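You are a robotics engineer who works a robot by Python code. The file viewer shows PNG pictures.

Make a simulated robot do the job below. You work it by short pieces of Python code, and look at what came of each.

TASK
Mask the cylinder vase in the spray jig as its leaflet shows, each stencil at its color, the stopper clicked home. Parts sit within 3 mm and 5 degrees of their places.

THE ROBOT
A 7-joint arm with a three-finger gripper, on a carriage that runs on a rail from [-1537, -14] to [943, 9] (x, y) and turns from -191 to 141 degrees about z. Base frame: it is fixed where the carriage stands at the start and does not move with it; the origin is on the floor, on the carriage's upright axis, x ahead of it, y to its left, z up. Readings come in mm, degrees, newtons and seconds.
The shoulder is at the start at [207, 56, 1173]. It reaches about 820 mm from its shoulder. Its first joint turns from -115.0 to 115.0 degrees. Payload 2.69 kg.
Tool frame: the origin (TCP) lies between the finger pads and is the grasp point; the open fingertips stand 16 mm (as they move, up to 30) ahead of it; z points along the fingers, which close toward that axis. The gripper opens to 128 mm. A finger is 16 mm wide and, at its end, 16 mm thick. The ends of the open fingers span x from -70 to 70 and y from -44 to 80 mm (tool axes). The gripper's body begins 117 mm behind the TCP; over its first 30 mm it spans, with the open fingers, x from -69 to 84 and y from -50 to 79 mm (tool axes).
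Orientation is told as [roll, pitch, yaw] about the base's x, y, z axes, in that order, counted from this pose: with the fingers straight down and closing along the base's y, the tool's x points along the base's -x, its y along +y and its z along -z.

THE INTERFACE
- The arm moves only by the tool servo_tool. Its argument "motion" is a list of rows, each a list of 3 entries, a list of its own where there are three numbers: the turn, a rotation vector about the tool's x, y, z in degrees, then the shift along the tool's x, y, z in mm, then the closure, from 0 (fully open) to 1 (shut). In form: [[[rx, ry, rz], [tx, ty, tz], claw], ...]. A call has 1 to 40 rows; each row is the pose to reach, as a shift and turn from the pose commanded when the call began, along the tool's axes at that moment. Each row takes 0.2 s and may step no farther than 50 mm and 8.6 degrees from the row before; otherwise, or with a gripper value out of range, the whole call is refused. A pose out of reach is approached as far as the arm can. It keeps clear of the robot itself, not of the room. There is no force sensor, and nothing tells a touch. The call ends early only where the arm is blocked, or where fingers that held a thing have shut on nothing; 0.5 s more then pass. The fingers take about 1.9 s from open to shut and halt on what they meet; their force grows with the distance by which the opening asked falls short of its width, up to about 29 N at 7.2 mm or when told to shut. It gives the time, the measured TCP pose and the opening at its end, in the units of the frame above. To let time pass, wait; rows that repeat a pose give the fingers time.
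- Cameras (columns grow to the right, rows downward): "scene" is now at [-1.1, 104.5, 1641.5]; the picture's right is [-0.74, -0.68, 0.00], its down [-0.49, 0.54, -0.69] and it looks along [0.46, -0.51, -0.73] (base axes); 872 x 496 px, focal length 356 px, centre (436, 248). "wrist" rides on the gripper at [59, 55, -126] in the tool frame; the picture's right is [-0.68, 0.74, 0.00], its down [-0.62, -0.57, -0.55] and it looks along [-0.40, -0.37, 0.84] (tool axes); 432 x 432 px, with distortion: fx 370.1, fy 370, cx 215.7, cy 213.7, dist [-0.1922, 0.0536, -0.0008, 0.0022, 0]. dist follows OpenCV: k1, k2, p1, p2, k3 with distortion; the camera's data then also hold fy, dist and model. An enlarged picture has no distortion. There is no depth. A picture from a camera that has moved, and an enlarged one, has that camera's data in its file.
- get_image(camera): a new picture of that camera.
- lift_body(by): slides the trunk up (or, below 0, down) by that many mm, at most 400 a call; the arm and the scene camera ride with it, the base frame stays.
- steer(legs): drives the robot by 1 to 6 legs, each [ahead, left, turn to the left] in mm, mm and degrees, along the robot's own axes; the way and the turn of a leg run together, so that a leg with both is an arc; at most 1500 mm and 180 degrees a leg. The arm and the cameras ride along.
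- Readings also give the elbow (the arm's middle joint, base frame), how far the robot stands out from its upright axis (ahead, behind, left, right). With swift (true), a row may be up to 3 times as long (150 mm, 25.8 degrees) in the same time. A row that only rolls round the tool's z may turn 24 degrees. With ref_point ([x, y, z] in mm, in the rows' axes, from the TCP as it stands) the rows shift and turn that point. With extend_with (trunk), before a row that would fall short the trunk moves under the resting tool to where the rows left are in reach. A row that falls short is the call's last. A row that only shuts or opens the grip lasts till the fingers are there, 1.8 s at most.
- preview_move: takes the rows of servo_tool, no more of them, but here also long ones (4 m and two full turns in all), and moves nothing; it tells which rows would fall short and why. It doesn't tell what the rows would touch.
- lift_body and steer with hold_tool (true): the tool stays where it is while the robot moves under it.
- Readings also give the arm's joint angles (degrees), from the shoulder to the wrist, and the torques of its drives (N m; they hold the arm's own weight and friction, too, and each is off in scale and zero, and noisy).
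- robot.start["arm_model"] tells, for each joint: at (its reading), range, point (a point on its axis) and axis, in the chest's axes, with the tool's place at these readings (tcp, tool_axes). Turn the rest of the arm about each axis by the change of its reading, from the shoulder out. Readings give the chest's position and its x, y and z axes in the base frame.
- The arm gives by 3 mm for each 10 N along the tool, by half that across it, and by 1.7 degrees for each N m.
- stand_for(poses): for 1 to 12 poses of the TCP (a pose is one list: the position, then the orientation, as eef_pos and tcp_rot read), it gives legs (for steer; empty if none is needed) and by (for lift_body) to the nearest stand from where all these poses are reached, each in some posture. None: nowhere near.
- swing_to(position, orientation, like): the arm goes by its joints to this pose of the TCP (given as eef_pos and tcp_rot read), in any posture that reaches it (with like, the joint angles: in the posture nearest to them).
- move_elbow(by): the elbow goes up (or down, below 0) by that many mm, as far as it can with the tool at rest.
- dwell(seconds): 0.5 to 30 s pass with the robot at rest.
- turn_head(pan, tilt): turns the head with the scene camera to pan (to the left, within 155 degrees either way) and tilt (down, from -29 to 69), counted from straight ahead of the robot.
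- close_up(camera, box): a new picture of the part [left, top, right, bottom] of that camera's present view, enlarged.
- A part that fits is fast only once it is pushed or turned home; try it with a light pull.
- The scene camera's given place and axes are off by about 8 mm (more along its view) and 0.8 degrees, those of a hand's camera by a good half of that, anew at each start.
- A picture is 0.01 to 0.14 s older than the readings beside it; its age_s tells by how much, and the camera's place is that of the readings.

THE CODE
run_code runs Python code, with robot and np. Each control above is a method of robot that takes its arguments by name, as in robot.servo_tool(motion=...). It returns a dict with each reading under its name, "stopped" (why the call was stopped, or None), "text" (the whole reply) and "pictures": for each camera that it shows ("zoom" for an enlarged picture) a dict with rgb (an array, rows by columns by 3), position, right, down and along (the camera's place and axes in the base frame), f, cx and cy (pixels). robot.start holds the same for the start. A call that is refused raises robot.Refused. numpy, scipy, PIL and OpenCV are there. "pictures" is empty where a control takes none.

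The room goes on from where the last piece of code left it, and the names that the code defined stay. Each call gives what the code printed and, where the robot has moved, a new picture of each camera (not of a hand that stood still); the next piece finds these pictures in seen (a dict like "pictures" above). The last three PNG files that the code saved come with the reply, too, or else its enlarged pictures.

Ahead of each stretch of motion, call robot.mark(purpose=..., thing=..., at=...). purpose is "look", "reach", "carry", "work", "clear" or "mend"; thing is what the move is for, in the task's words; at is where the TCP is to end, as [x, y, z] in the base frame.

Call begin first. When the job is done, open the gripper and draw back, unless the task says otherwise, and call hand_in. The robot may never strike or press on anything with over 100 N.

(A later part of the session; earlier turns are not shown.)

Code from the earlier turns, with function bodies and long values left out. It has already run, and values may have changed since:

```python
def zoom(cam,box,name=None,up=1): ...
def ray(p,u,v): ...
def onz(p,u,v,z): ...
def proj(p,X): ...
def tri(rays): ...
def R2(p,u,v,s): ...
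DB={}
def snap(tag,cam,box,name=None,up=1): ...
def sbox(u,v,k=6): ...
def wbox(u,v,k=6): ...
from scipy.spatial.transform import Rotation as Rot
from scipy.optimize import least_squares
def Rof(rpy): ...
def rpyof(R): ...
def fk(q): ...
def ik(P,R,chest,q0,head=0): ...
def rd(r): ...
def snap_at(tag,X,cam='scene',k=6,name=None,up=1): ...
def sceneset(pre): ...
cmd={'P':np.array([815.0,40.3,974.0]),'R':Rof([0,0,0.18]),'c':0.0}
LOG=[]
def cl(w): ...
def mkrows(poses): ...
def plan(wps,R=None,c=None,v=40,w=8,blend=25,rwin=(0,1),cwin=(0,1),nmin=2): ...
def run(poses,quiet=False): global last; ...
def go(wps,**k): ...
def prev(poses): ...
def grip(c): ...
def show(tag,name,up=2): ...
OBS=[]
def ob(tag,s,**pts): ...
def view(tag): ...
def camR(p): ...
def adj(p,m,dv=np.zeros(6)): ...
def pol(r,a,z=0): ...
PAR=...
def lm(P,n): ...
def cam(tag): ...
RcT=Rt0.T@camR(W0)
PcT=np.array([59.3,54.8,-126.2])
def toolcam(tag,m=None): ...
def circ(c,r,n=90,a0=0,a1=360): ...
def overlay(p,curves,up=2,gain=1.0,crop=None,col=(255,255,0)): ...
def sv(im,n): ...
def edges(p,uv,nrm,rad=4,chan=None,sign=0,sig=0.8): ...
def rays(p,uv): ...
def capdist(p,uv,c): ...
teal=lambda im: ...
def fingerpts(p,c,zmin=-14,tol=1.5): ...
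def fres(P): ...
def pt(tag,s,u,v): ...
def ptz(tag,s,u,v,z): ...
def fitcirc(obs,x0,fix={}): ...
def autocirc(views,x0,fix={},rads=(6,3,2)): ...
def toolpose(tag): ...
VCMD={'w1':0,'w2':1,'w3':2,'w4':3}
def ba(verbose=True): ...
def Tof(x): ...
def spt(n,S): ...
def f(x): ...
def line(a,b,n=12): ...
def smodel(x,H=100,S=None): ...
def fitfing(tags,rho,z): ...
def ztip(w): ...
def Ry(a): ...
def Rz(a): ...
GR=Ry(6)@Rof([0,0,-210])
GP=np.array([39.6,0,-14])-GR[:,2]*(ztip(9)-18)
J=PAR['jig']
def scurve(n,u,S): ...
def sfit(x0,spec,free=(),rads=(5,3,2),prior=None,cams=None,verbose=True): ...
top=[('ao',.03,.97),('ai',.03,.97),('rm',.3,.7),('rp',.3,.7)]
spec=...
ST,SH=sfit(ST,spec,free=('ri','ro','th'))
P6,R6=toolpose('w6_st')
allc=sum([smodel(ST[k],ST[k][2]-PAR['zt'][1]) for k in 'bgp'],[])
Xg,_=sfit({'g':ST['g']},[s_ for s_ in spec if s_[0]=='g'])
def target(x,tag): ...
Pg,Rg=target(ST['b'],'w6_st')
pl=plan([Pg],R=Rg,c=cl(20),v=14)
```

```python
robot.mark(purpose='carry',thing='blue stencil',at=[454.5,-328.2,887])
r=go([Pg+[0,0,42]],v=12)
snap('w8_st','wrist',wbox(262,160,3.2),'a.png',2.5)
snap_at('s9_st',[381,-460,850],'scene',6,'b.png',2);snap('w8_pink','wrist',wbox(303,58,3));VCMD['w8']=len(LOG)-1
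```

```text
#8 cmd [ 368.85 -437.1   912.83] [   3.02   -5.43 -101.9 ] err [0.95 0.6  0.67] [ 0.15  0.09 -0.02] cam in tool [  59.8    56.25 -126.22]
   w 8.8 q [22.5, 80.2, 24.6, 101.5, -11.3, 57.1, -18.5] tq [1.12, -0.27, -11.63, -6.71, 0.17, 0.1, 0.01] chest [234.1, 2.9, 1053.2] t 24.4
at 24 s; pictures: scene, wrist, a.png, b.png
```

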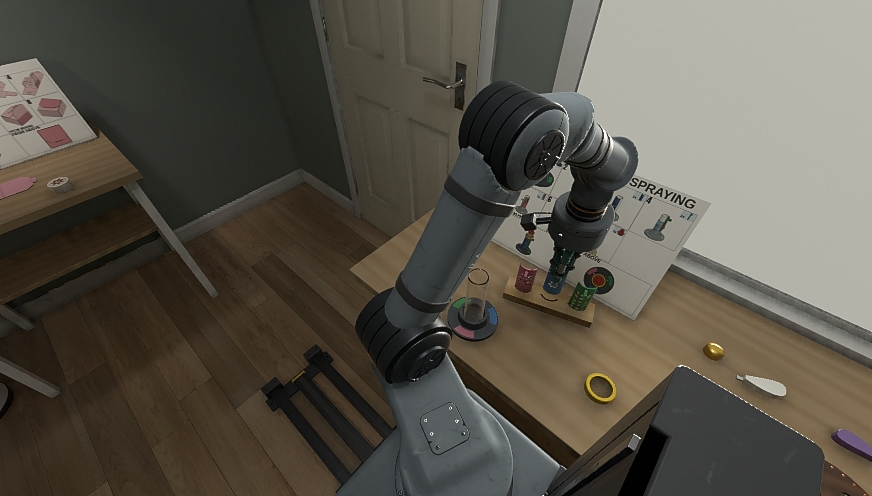

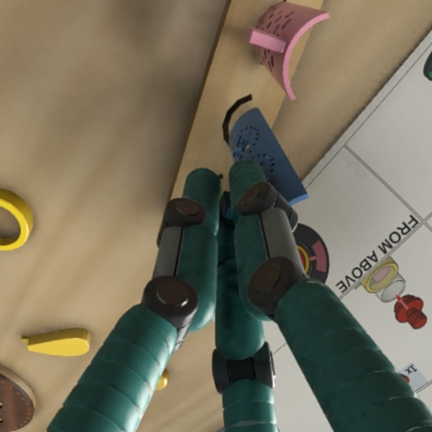

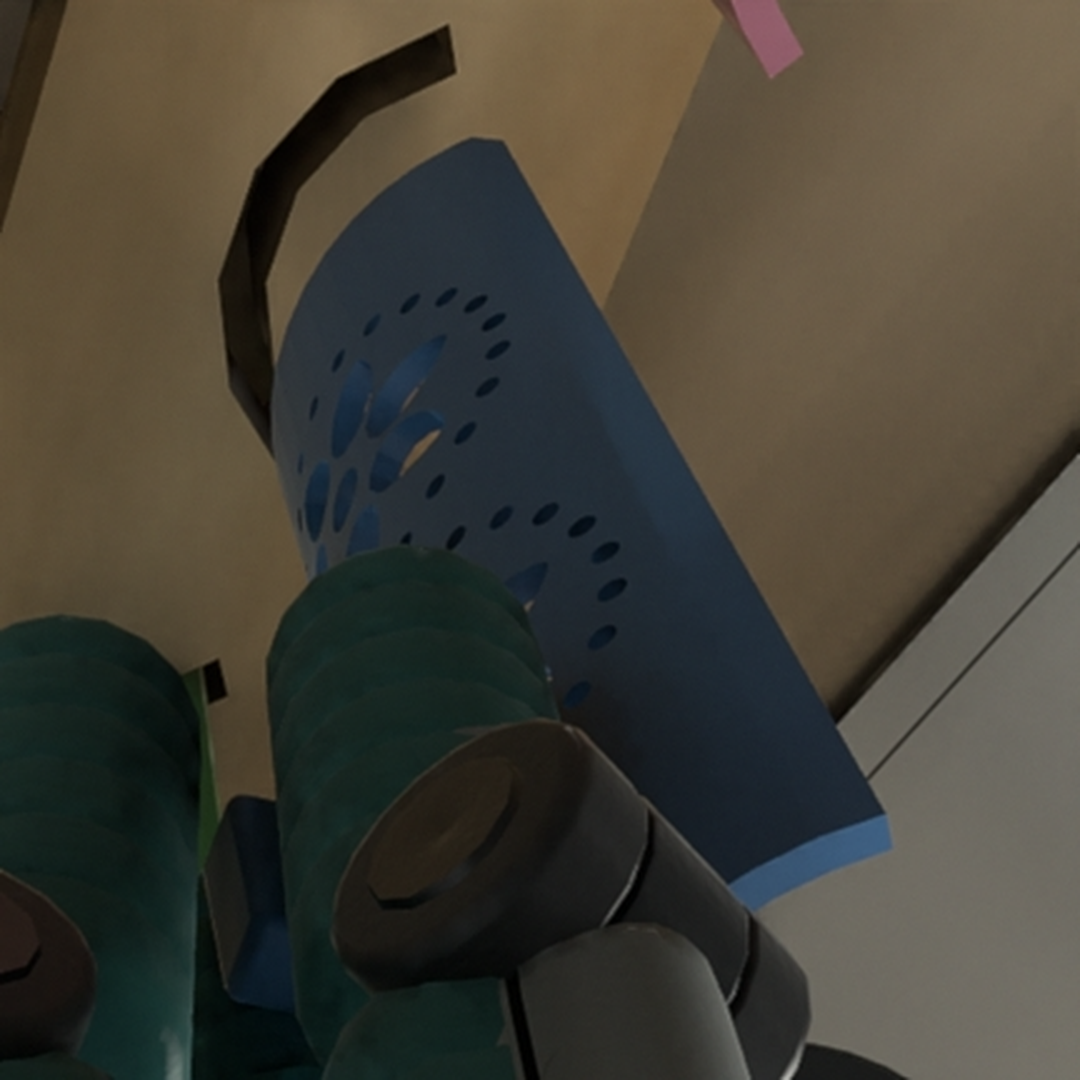

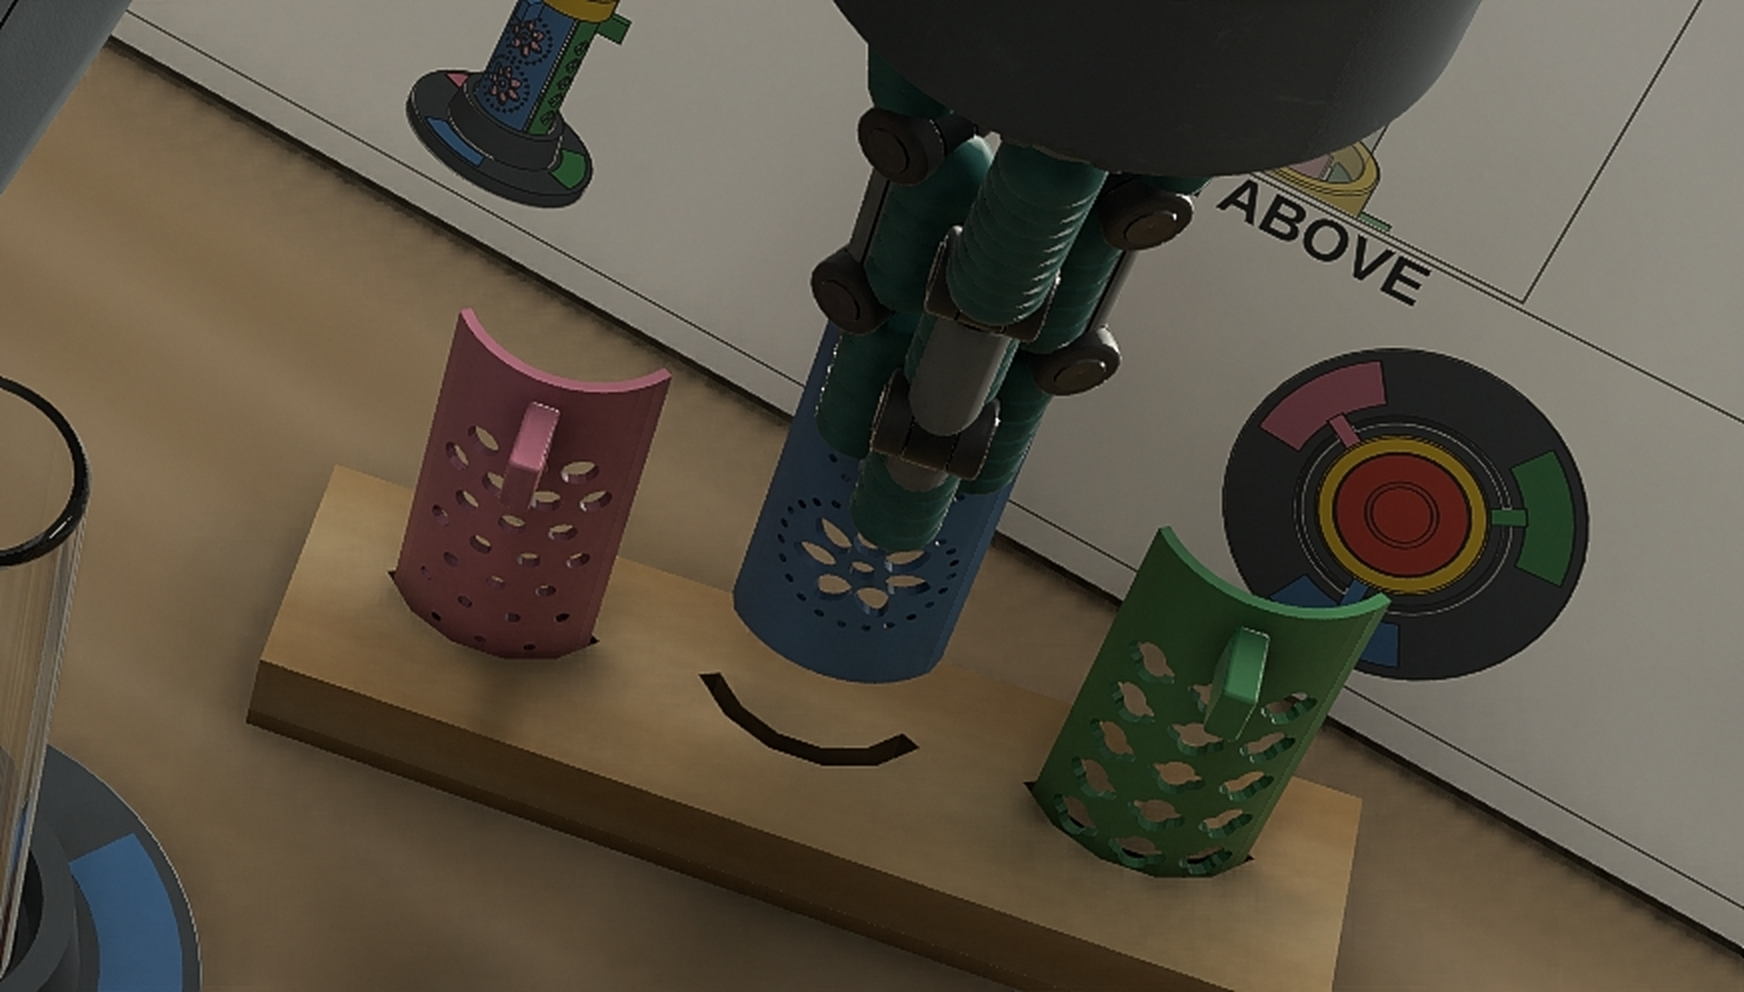

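```python
def jigcurves(which):
    J=PAR['jig'];C=[]
    for k in which:
        a=J[3]+{'p':0,'b':120,'g':240}[k]
        C.append(lambda u,a=a:J[:3]+pol(J[5],a+(2*u-1)*J[6]))
        C.append(lambda u,a=a:J[:3]+pol(J[4],a+(2*u-1)*J[6]))
        for sg in(1,-1): C.append(lambda u,a=a,sg=sg:J[:3]+pol(J[4]+u*(J[5]-J[4]),a+sg*J[6]))
    return C
def localize(v,edge=[],rads=(12,5,2.5),verbose=True):
    """pose of one view against the fixed map; edge: (tag,[curve functions])"""
    tag0=[t for t in DB if view(t)==v][0];m=PAR['m'+v[0]];pts=[o for o in OBS if view(o[0])==v];x=PAR.get('v'+v,np.zeros(6)).copy()
    def pri(x):
        if v[0]=='s': return x/[.3,.3,.3,.03,.03,.03]
        q=adj(DB[tag0],np.zeros(6),x);R=camR(q)@RcT.T;L=LOG[VCMD[v]]
        return np.r_[x/[.9,.9,.9,.15,.15,.15],(q['position']-R@PcT-L['P'])/.6,Rot.from_matrix(R@L['R'].T).as_rotvec(degrees=True)/.2]
    D=[]
    def f(x):
        res=[pri(x)]
        for t,n,a,b in pts: res.append((proj(adj(DB[t],m,x),lm(PAR,n))-[a,b])/.35)
        for t,X,e,nr in D: res.append(((proj(adj(DB[t],m,x),X)-e)*nr).sum(1)/.6)
        return np.concatenate(res)
    x=least_squares(f,x).x
    for rad in (rads if edge else ()):
        D=[]
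        for t,cs in edge:
            p=adj(DB[t],m,x);u=np.linspace(.1,.9,8)
            X=np.vstack([c(u) for c in cs]);uv=proj(p,X);tg=proj(p,np.vstack([c(u+1e-3) for c in cs]))-uv
            nr=np.c_[tg[:,1],-tg[:,0]];nr/=np.linalg.norm(nr,axis=1,keepdims=True)
            e,s_,ok=edges(p,uv,nr,rad if v[0]=='w' else min(rad,3));ok&=s_>4
            D.append((t,X[ok],e[ok],nr[ok]))
        x=least_squares(f,x,loss='soft_l1' if rad>6 else 'cauchy',f_scale=1.5).x
    PAR['v'+v]=x;r_=f(x)[12:]
    if verbose:
        print(v,'n',len(r_),'med',np.median(np.abs(r_)).round(2),'inl',(np.abs(r_)<1.5).mean().round(2),end=' ')
        if v[0]=='w':
            Pm,Rm=toolpose(tag0);L=LOG[VCMD[v]];print('tool err',Pm-L['P'],Rot.from_matrix(Rm@L['R'].T).as_rotvec(degrees=True))
        else: print(x)
ob('w8_st',2.5,Sb1=(449,24),Sg1=(218,657),Lpop=(770,78),Lpip=(803,55))
def stcurves(x,names):
    o,R=Tof(x);return [lambda u,n=n,a=a,b=b:o+scurve(n,a+(b-a)*u,SH)@R.T for n,a,b in names]
localize('w8',[('w8_pink',stcurves(ST['p'],[('ao',0,1),('ai',0,1),('em',0,.8)]))],rads=(4,2))
ob('s9_st',2,Ra=(261,659),Rb=(335,466),Rc=(1363,799),Ta=(247,722),Sp1=(388,572),Sb1=(699,675),Sg1=(1024,783));localize('s9')
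def xof(o,R):
    z=R[:,2];ax=np.cross([0,0,1],z);ax=ax/max(np.linalg.norm(ax),1e-9)*np.arccos(np.clip(z[2],-1,1));Q=Rot.from_rotvec(ax).as_matrix().T@R
    return np.r_[o,np.degrees(ax[:2]),np.degrees(np.arctan2(Q[1,0],Q[0,0]))%360]
x0=ST['b']+[0,0.7,41.7,0,0,0]
X,S_=sfit({'b':x0},[('b','w8_st',[('em',.02,.9),('rm',.3,.7),('ao',.02,.17),('ai',.02,.15),('ab',.1,.6)]),('b','s9_st',[('em',.05,.9),('ep',.35,.9),('ab',.1,.9)])],free=('H',),rads=(10,6,3,2,2))
Pm,Rm=toolpose('w8_st');o,R=Tof(X['b']);print('tcp in stencil',R.T@(Pm-o),GP,Rot.from_matrix(R.T@Rm@GR.T).as_rotvec(degrees=True))
cv=smodel(X['b'],S_['H'])
sv(np.hstack([overlay(cam('w8_st'),cv,2,1.4),overlay(cam('s9_st'),cv,4,1.4,[330,140,546,356])]),'a.png')
```

```text
w8 n 32 med 0.31 inl 0.97 tool err [1.22 0.03 0.27] [0.15 0.17 0.01]
s9 n 8 med 0.26 inl 1.0 [ 0.04 -0.07 -0.02 -0.01 -0.01 -0.  ]
b [ 382.56 -474.91  917.35   -0.13   -0.    108.56] +- [0.16 0.3  0.45 0.18 0.09 0.4 ]
{'H': np.float64(104.82)} []
tcp in stencil [39.85 -0.21 -4.15] [40.61  0.   -4.39] [ 0.18 -0.11 -0.31]
at 24 s; pictures: a.png
```

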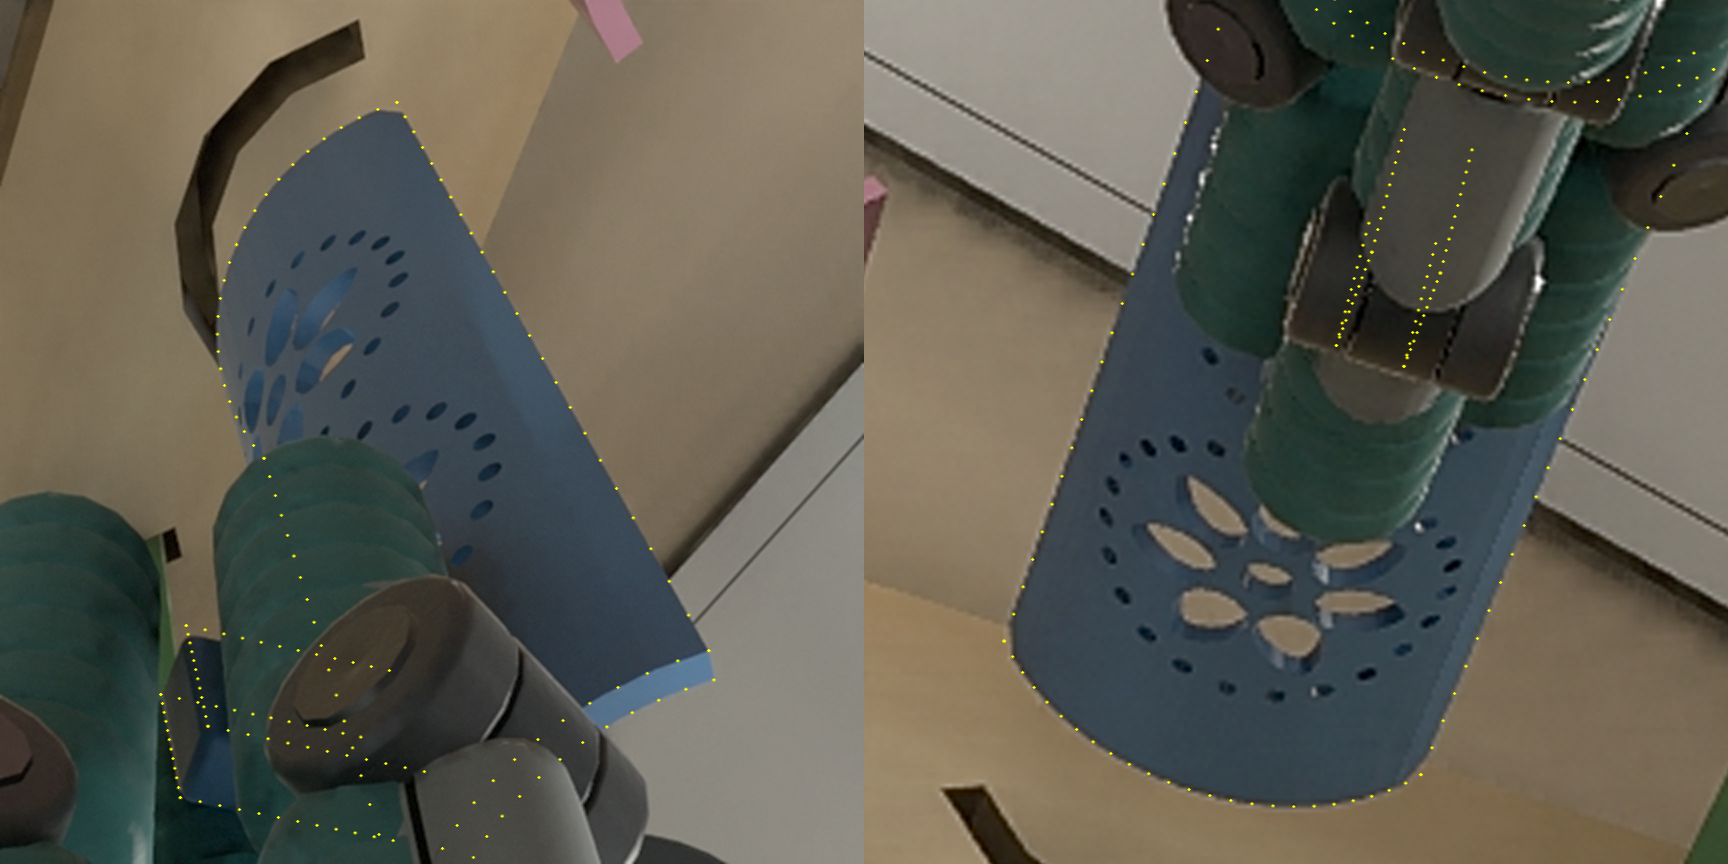

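```python
SH['H']=105.
from scipy.spatial import cKDTree
def inhand(x,tag):
    Pm,Rm=toolpose(tag);o,R=Tof(x);return R.T@(Pm-o),R.T@Rm
IH=inhand(X['b'],'w8_st')
ANG={'p':J[3],'b':J[3]+120,'g':J[3]+240}
def seat(k,dr,ztop,ih):
    o,R=Tof([*(J[:2]+pol(dr,ANG[k])[:2]),ztop,0,0,ANG[k]]);return o+R@ih[0],R@ih[1]
shell=np.vstack([circ([0,0,-z],23.4,15,-56,56) for z in np.linspace(0,105,22)]+[line([25,0,-z],[39,0,-z],5) for z in(9,14,19)])
vasepts=np.vstack([circ([J[0],J[1],z],22,48) for z in np.arange(797,928,3)])
jigpts=np.vstack([circ([J[0],J[1],797],r_,60) for r_ in(27,30,33)])
def fingers(P,R,c):
    w=max(9,128*(1-c));return P+np.vstack([line(pol(w/2+8,a,ztip(w)-8),pol(w/2+8,a,-50),15) for a in(90,210,330)])@R.T
def clear(pl,obst,ih=None):
    T={n:cKDTree(v) for n,v in obst.items()}
    for n,t in T.items():
        print(n,'fingers',[int(t.query(fingers(*p))[0].min()-8) for p in pl])
        if ih is not None: print(n,'held',[int(t.query(P+(shell-ih[0])@ih[1]@R.T)[0].min()-1) for P,R,c in pl])
def stpts(x): o,R=Tof(x);return o+shell@R.T
Ph,Rh=seat('b',3,905.5,IH)
pl=plan([[362,-385,914],Ph+pol(45,ANG['b'],8),Ph],R=Rh,rwin=(.12,.88),blend=25)
clear(pl,dict(pink=stpts(ST['p']),green=stpts(ST['g']),vase=vasepts,jig=jigpts),IH);prev(pl);print(len(pl))
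```

```text
pink fingers [34, 35, 37, 41, 45, 50, 53, 54, 55, 51, 46, 42, 39, 39, 42, 46, 52, 54, 57, 62, 67, 70, 71]
pink held [25, 24, 24, 26, 28, 32, 32, 34, 39, 33, 25, 20, 23, 30, 40, 50, 60, 69, 74, 79, 84, 87, 88]
green fingers [34, 37, 40, 46, 51, 58, 65, 73, 81, 89, 97, 105, 112, 117, 122, 129, 135, 142, 149, 156, 162, 166, 167]
green held [25, 26, 28, 32, 39, 47, 56, 67, 78, 90, 101, 113, 124, 132, 138, 145, 153, 160, 167, 175, 181, 185, 186]
vase fingers [139, 137, 133, 128, 122, 116, 109, 101, 93, 85, 77, 70, 63, 56, 49, 42, 36, 30, 24, 17, 11, 7, 6]
vase held [154, 151, 146, 140, 130, 120, 109, 98, 87, 77, 67, 59, 50, 43, 36, 29, 24, 19, 16, 10, 5, 3, 2]
jig fingers [160, 158, 155, 151, 146, 141, 136, 130, 124, 118, 113, 108, 104, 100, 96, 92, 89, 86, 83, 80, 78, 77, 77]
jig held [144, 141, 136, 130, 120, 110, 99, 88, 78, 67, 58, 49, 41, 34, 27, 21, 16, 11, 8, 4, 3, 2, 2]
every row is in reach
23
at 24 s; pictures: scene, wrist
```

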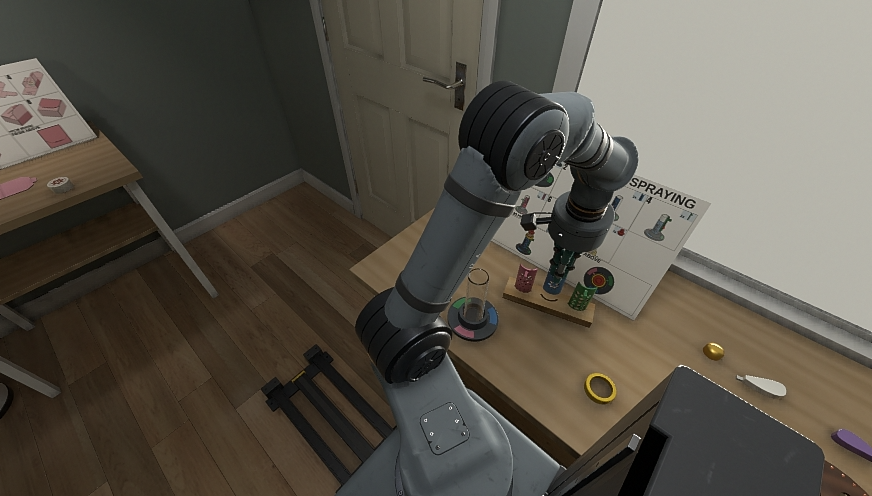

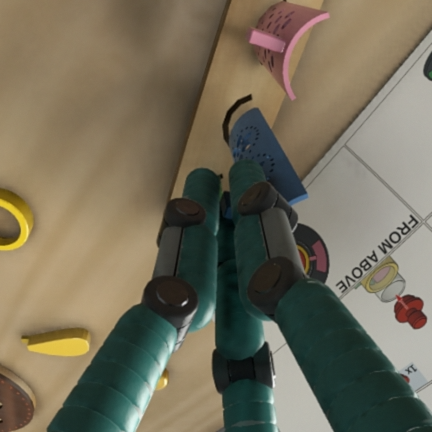

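```python
Ph,Rh=seat('b',4,907,IH)
r=go([[362,-385,914],Ph+pol(45,ANG['b'],8),Ph],R=Rh,rwin=(.08,.88),blend=25,w=8.4)
def jigviews(w,s):
    VCMD[w]=len(LOG)-1
    snap_at(w+'_jig',J[:3],'wrist',1.9);snap(w+'_st','wrist',wbox(262,160,3.2));snap_at(s+'_jig',[J[0],J[1],845],'scene',6)
    sv(np.hstack([overlay(DB[w+'_jig'],[],2,1.3),overlay(DB[w+'_st'],[],2,1.5)]),'a.png');sv(overlay(DB[s+'_jig'],[],2.5,1.3,[200,0,680,496]),'b.png')
jigviews('w9','s10')
```

```text
#9 cmd [ 451.34 -331.01  902.85] [ 2.8  -5.19 13.71] err [ 0.96  1.61 -1.05] [-0.21  0.04  0.07] cam in tool [  60.3    56.18 -127.96]
   w 8.8 q [17.7, 75.0, 16.1, 118.3, -10.1, 58.2, -125.6] tq [0.45, -0.4, -9.62, -6.01, 0.07, 0.34, 0.03] chest [234.2, 2.7, 1053.2] t 28.9
at 29 s; pictures: scene, wrist, a.png, b.png
```

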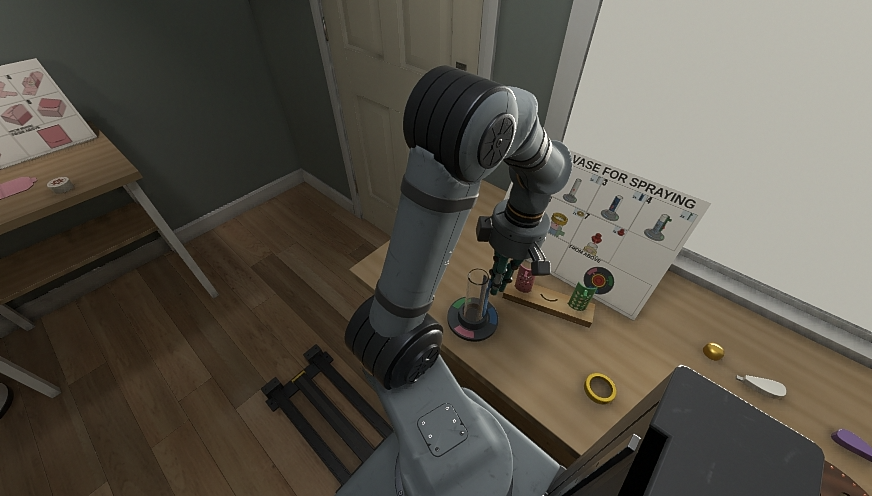

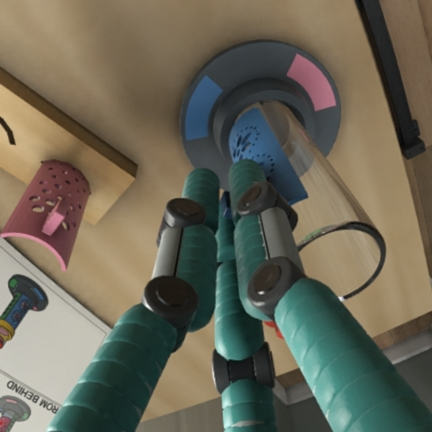

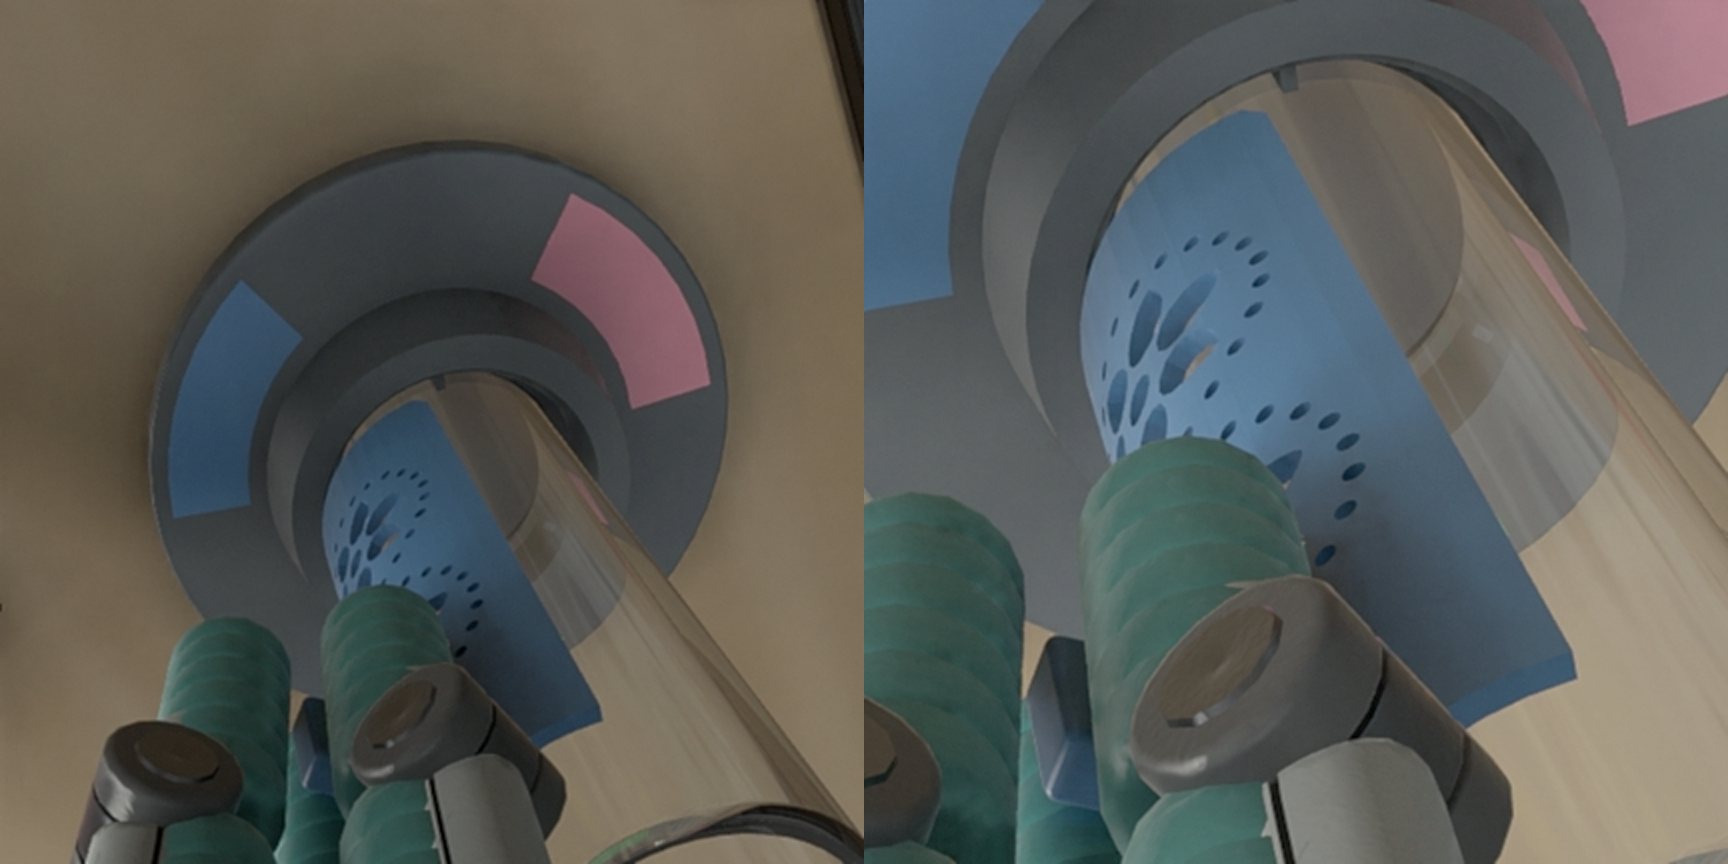

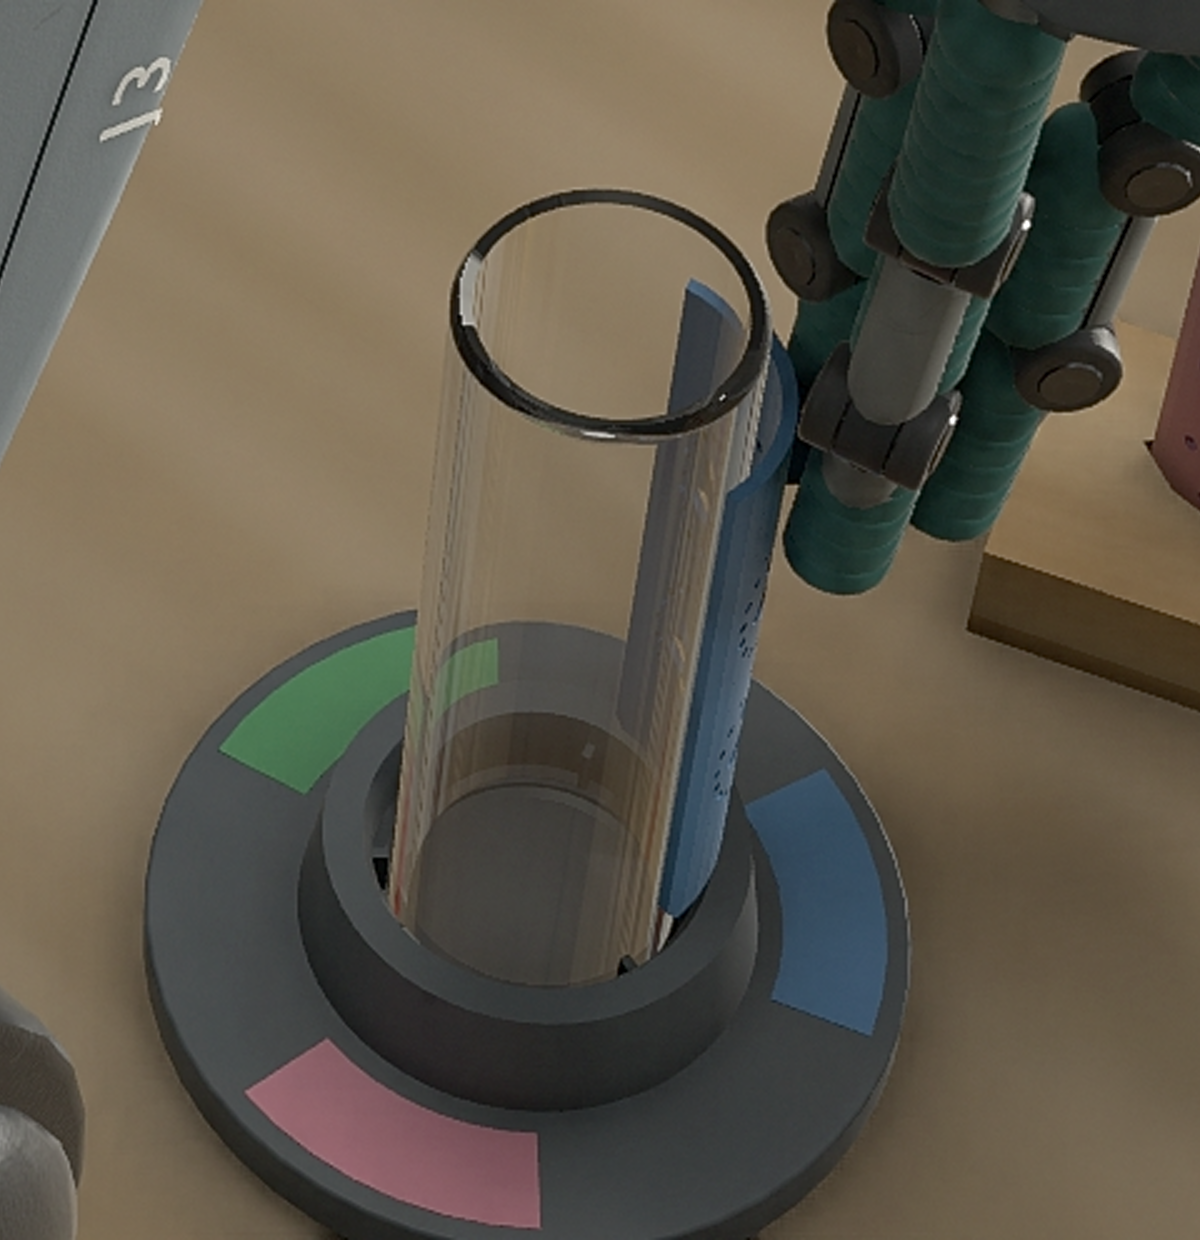

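```python
snap('w9_rim','wrist',wbox(335,260,3.2));snap('w9_rack','wrist',wbox(75,200,2.8))
def rimc(a0,a1,z=925.4,r_=18.88,c=None): return lambda u:np.r_[J[:2] if c is None else c,z]+pol(r_,a0+(a1-a0)*u)
localize('w9',[('w9_jig',jigcurves('bp'))])
localize('w9',[('w9_jig',jigcurves('bp')),('w9_rack',stcurves(ST['p'],[('ao',0,1),('ai',0,1),('em',0,.8),('ep',0,.8)]))],rads=(5,2.5))
localize('s10',[('s10_jig',jigcurves('bp'))])
print('rim',autocirc([('w9_rim',20,190),('s10_jig',240,380),('s10_jig',60,170)],[J[0],J[1],925.4,18.88],rads=(5,3,2)),J)
def held(tag,ih):
    Pm,Rm=toolpose(tag);R=Rm@ih[1].T;return xof(Pm-R@ih[0],R)
x0=held('w9_st',IH);print(x0)
X,_=sfit({'b':x0},[('b','w9_st',[('em',.02,.9),('rm',.3,.7),('ao',.02,.17),('ai',.02,.15),('ab',.1,.6)]),('b','s10_jig',[('fm',.05,.9),('fp',.02,.25),('ai',.8,.98),('ao',.8,.98),('rp',.3,.7),('ao',.05,.55),('ab',.08,.3)])],rads=(3,2),prior=1.5)
def report(x,k):
    o,R=Tof(x);Q=Rz(-ANG[k])
    for n,z in(('top',0),('bottom',-105)):
        print(n,'centre (rad,tan,z)',Q@(o+R@[0,0,z]-[J[0],J[1],0]),end=' ')
        for a in(-SH['th'],0,SH['th']):
            v=Q@(o+R@pol(SH['ri'],a,z)-[J[0],J[1],0]);print('| r %.2f a %.1f'%(np.hypot(*v[:2]),np.degrees(np.arctan2(v[1],v[0]))),end=' ')
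        print()
report(x0,'b');report(X['b'],'b')
cv=smodel(X['b'],105)
sv(np.hstack([overlay(cam('w9_st'),cv,2,1.4),overlay(cam('s10_jig'),cv,3,1.4,[330,100,618,388])]),'a.png')
```

```text
w9 n 64 med 0.4 inl 1.0 tool err [0.68 0.39 1.06] [-0.02  0.01  0.03]
w9 n 96 med 0.23 inl 1.0 tool err [0.6  0.44 0.66] [-0.02 -0.09  0.01]
s10 n 58 med 0.38 inl 1.0 [-0.02  0.05  0.13 -0.01 -0.   -0.01]
rim (array([ 482.21, -300.33,  925.35,   18.97]), 0.08) [ 482.95 -300.62  777.06  104.15   39.97   55.99   26.01]
[ 480.67 -302.96  907.69   -0.02   -0.09  224.16]
b [ 480.7  -302.98  907.61   -0.04   -0.11  224.12] +- [0.09 0.11 0.14 0.05 0.06 0.26]
{} [('b', 'w9_st', 'ao', -0.5, 0.5)]
top centre (rad,tan,z) [  3.27   0.09 907.69] | r 24.21 a -49.6 | r 25.58 a 0.2 | r 24.35 a 49.9 
bottom centre (rad,tan,z) [  3.18   0.23 802.69] | r 24.05 a -49.6 | r 25.49 a 0.5 | r 24.39 a 50.3 
top centre (rad,tan,z) [  3.26   0.13 907.61] | r 24.18 a -49.6 | r 25.57 a 0.3 | r 24.37 a 50.0 
bottom centre (rad,tan,z) [  3.16   0.31 802.61] | r 23.98 a -49.5 | r 25.47 a 0.7 | r 24.45 a 50.4
at 29 s; pictures: a.png
```

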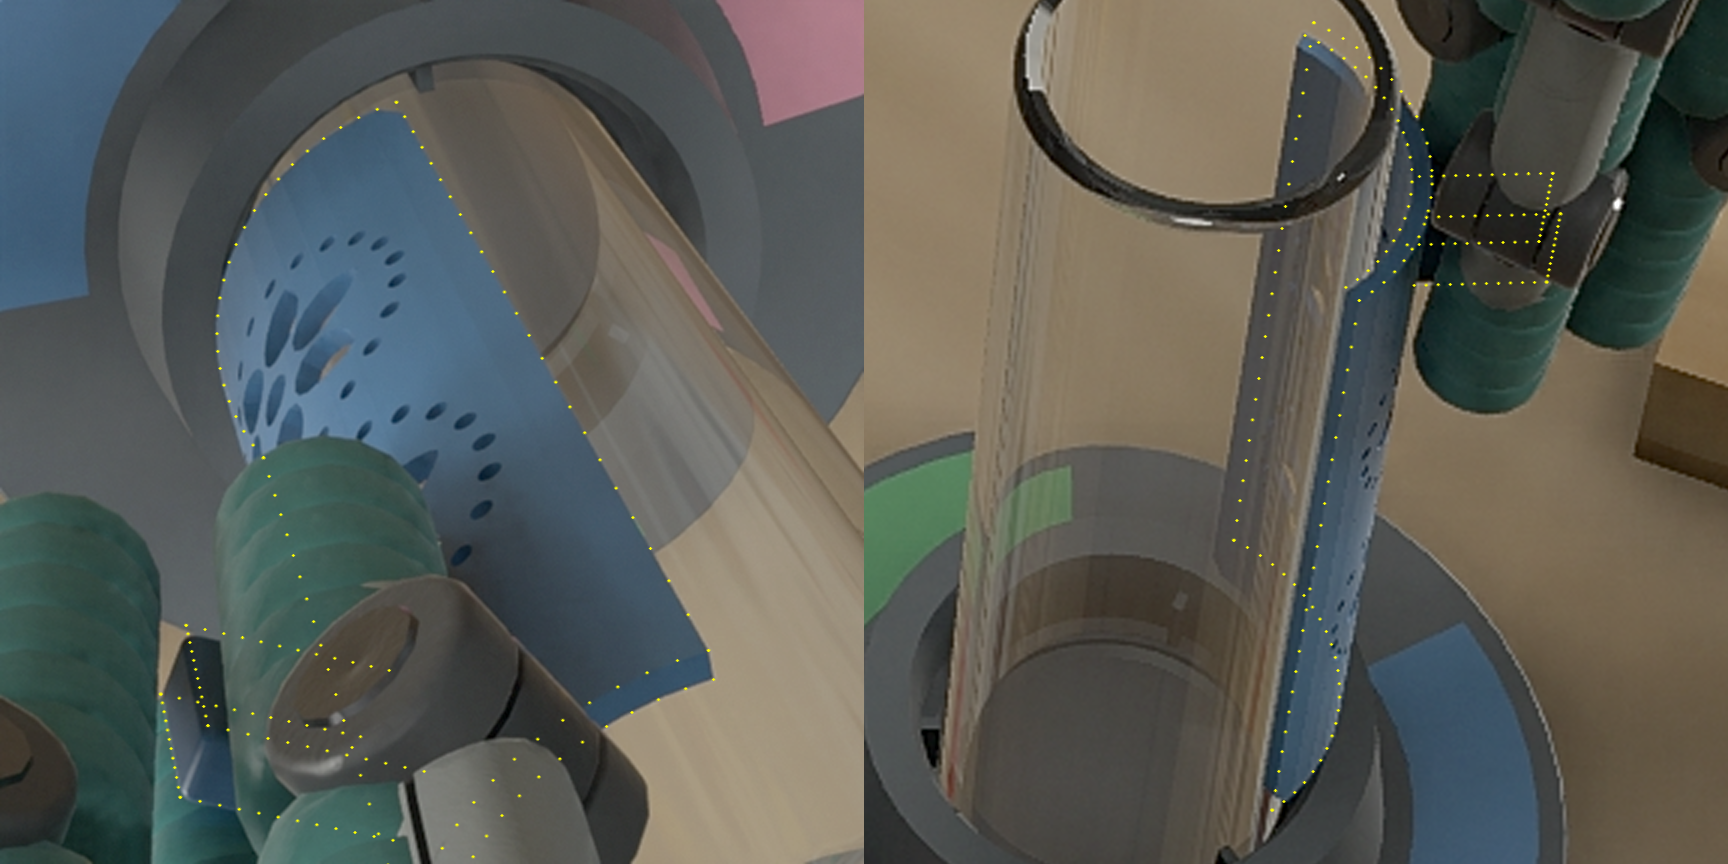

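```python
def rel(k,steps,c=None): 
    return [(cmd['P']+Rz(ANG[k])@np.array(s_,float),cmd['R'],cmd['c'] if c is None else c) for s_ in steps]
r=run(rel('b',[(-1.2,-.1,-.7),(-2.3,-.2,-2),(-2.8,-.2,-4),(-2.8,-.2,-6),(-2.8,-.2,-8)]))
jigviews('w10','s11')
localize('w10',[('w10_jig',jigcurves('bp'))]);localize('s11',[('s11_jig',jigcurves('bp'))])
WS=[('em',.02,.9),('rm',.3,.7),('ao',.02,.17),('ai',.02,.15),('ab',.1,.6)]
x0=held('w10_st',IH);X,_=sfit({'b':x0},[('b','w10_st',WS)],rads=(3,2),prior=3);report(x0,'b');report(X['b'],'b')
```

```text
#10 cmd [ 453.21 -328.92  894.85] [ 2.8  -5.19 13.71] err [ 0.09 -0.58 -0.85] [-0.21  0.04  0.07] cam in tool [  59.22   55.01 -125.3 ]
   w 8.8 q [17.1, 75.4, 17.2, 119.2, -9.2, 55.7, -124.9] tq [0.13, -0.07, -9.79, -5.56, 0.19, 0.28, 0.06] chest [234.2, 2.7, 1053.2] t 30.2
w10 n 64 med 0.38 inl 1.0 tool err [ 0.42 -0.15  0.21] [-0.09 -0.    0.03]
s11 n 58 med 0.05 inl 1.0 [-0.03  0.07  0.13 -0.01  0.   -0.01]
b [ 482.37 -301.47  899.16   -0.09   -0.09  224.11] +- [0.19 0.12 0.27 0.05 0.07 0.28]
{} []
top centre (rad,tan,z) [  1.     0.17 899.17] | r 22.74 a -53.9 | r 23.31 a 0.5 | r 23.02 a 54.4 
bottom centre (rad,tan,z) [  1.11   0.3  794.17] | r 22.71 a -53.4 | r 23.43 a 0.8 | r 23.19 a 54.4 
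top centre (rad,tan,z) [  1.01   0.2  899.16] | r 22.73 a -53.8 | r 23.32 a 0.5 | r 23.05 a 54.4 
bottom centre (rad,tan,z) [  1.01   0.44 794.16] | r 22.53 a -53.5 | r 23.32 a 1.0 | r 23.24 a 54.7
at 30 s; pictures: scene, wrist, a.png, b.png
```

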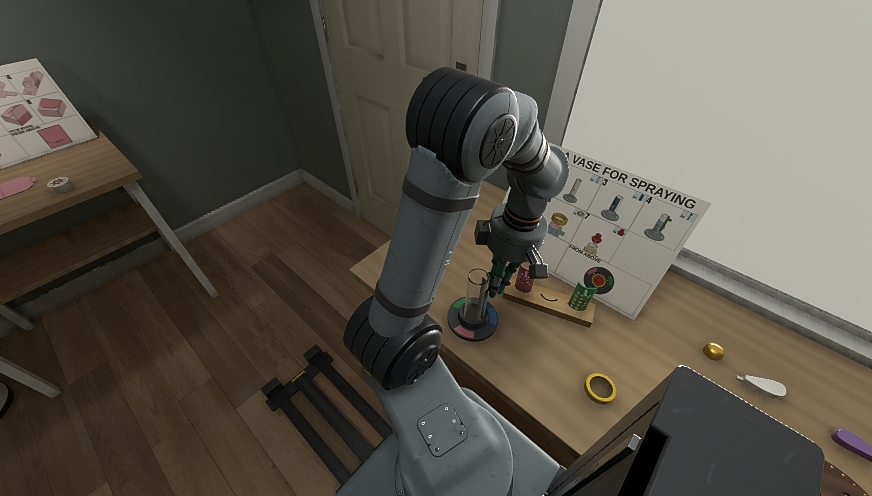

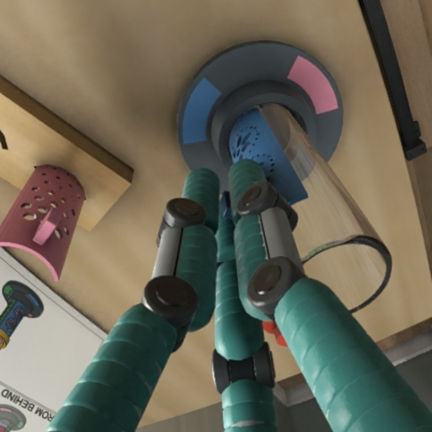

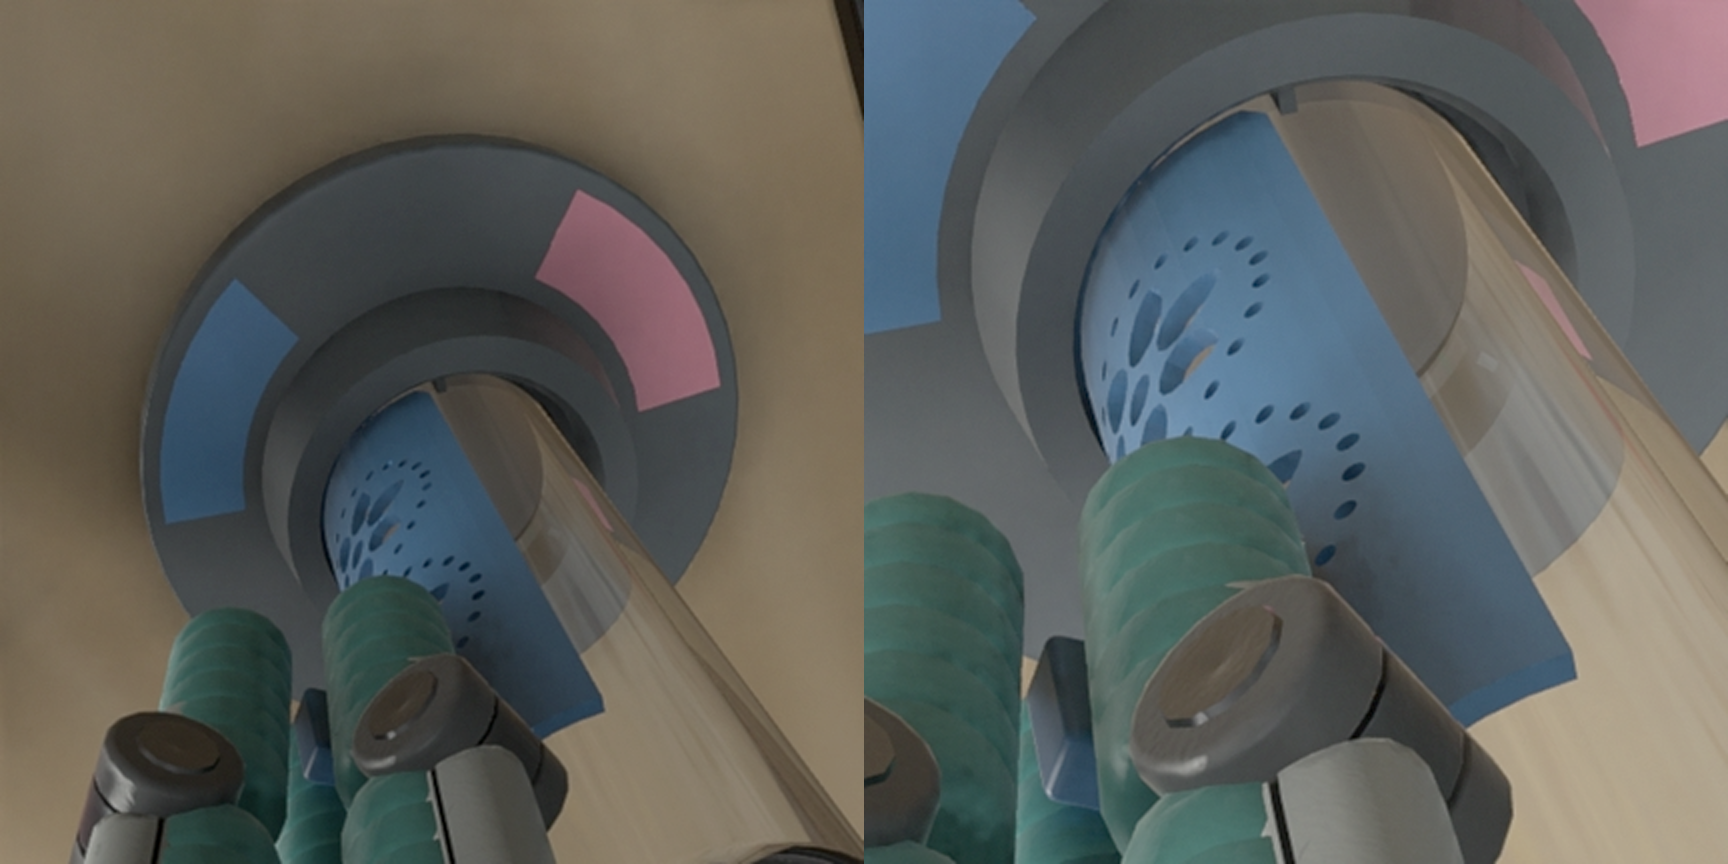

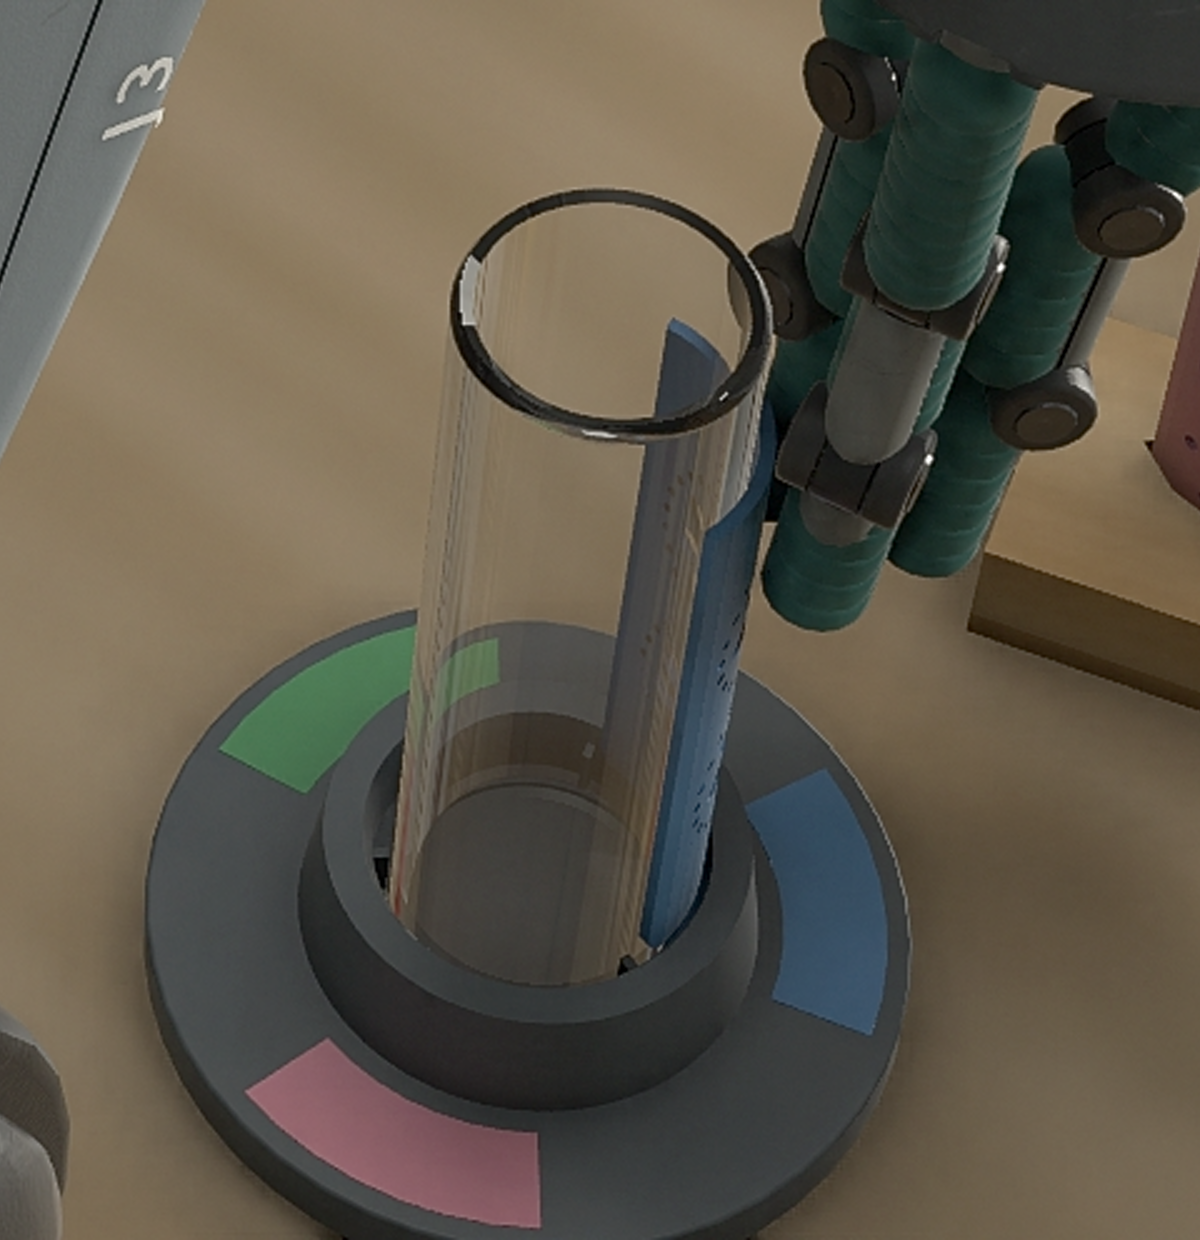

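```python
r=run(rel('b',[(-.6,-.2,-1.2),(-.9,-.3,-3.2),(-.9,-.3,-5.4),(-.9,-.3,-7.6),(-.9,-.3,-9.4)]))
jigviews('w11','s12')
localize('w11',[('w11_jig',jigcurves('bp'))]);localize('s12',[('s12_jig',jigcurves('bp'))])
x0=held('w11_st',IH);X,_=sfit({'b':x0},[('b','w11_st',WS[:4])],rads=(3,2),prior=3);report(x0,'b');report(X['b'],'b')
print('rim',autocirc([('s12_jig',240,380),('s12_jig',60,170)],[J[0],J[1],925.4,18.88],{2:925.35},rads=(3,2)))
```

```text
#11 cmd [ 453.65 -328.07  885.45] [ 2.8  -5.19 13.71] err [0.05 0.37 1.15] [ 0.01 -0.01 -0.01] cam in tool [  59.92   55.98 -126.93]
   w 8.8 q [16.6, 75.9, 18.2, 120.1, -8.3, 53.5, -124.5] tq [0.34, -0.18, -9.75, -5.34, 0.2, 0.28, 0.01] chest [234.2, 2.7, 1053.2] t 31.5
w11 n 64 med 0.39 inl 1.0 tool err [0.51 0.45 1.36] [-0.01 -0.05  0.04]
s12 n 58 med 0.02 inl 1.0 [-0.02  0.06  0.12 -0.01  0.   -0.01]
b [ 482.87 -300.01  890.96   -0.02   -0.04  224.19] +- [0.22 0.13 0.27 0.06 0.32 0.3 ]
{} []
top centre (rad,tan,z) [ -0.38  -0.5  890.98] | r 22.52 a -57.7 | r 21.94 a -1.3 | r 21.69 a 56.3 
bottom centre (rad,tan,z) [ -0.43  -0.41 785.98] | r 22.42 a -57.7 | r 21.89 a -1.0 | r 21.73 a 56.6 
top centre (rad,tan,z) [ -0.36  -0.5  890.96] | r 22.53 a -57.6 | r 21.95 a -1.3 | r 21.69 a 56.3 
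bottom centre (rad,tan,z) [ -0.39  -0.42 785.96] | r 22.45 a -57.6 | r 21.92 a -1.1 | r 21.74 a 56.5 
rim (array([ 482.56, -300.15,  925.35,   19.02]), 0.02)
at 32 s; pictures: scene, wrist, a.png, b.png
```

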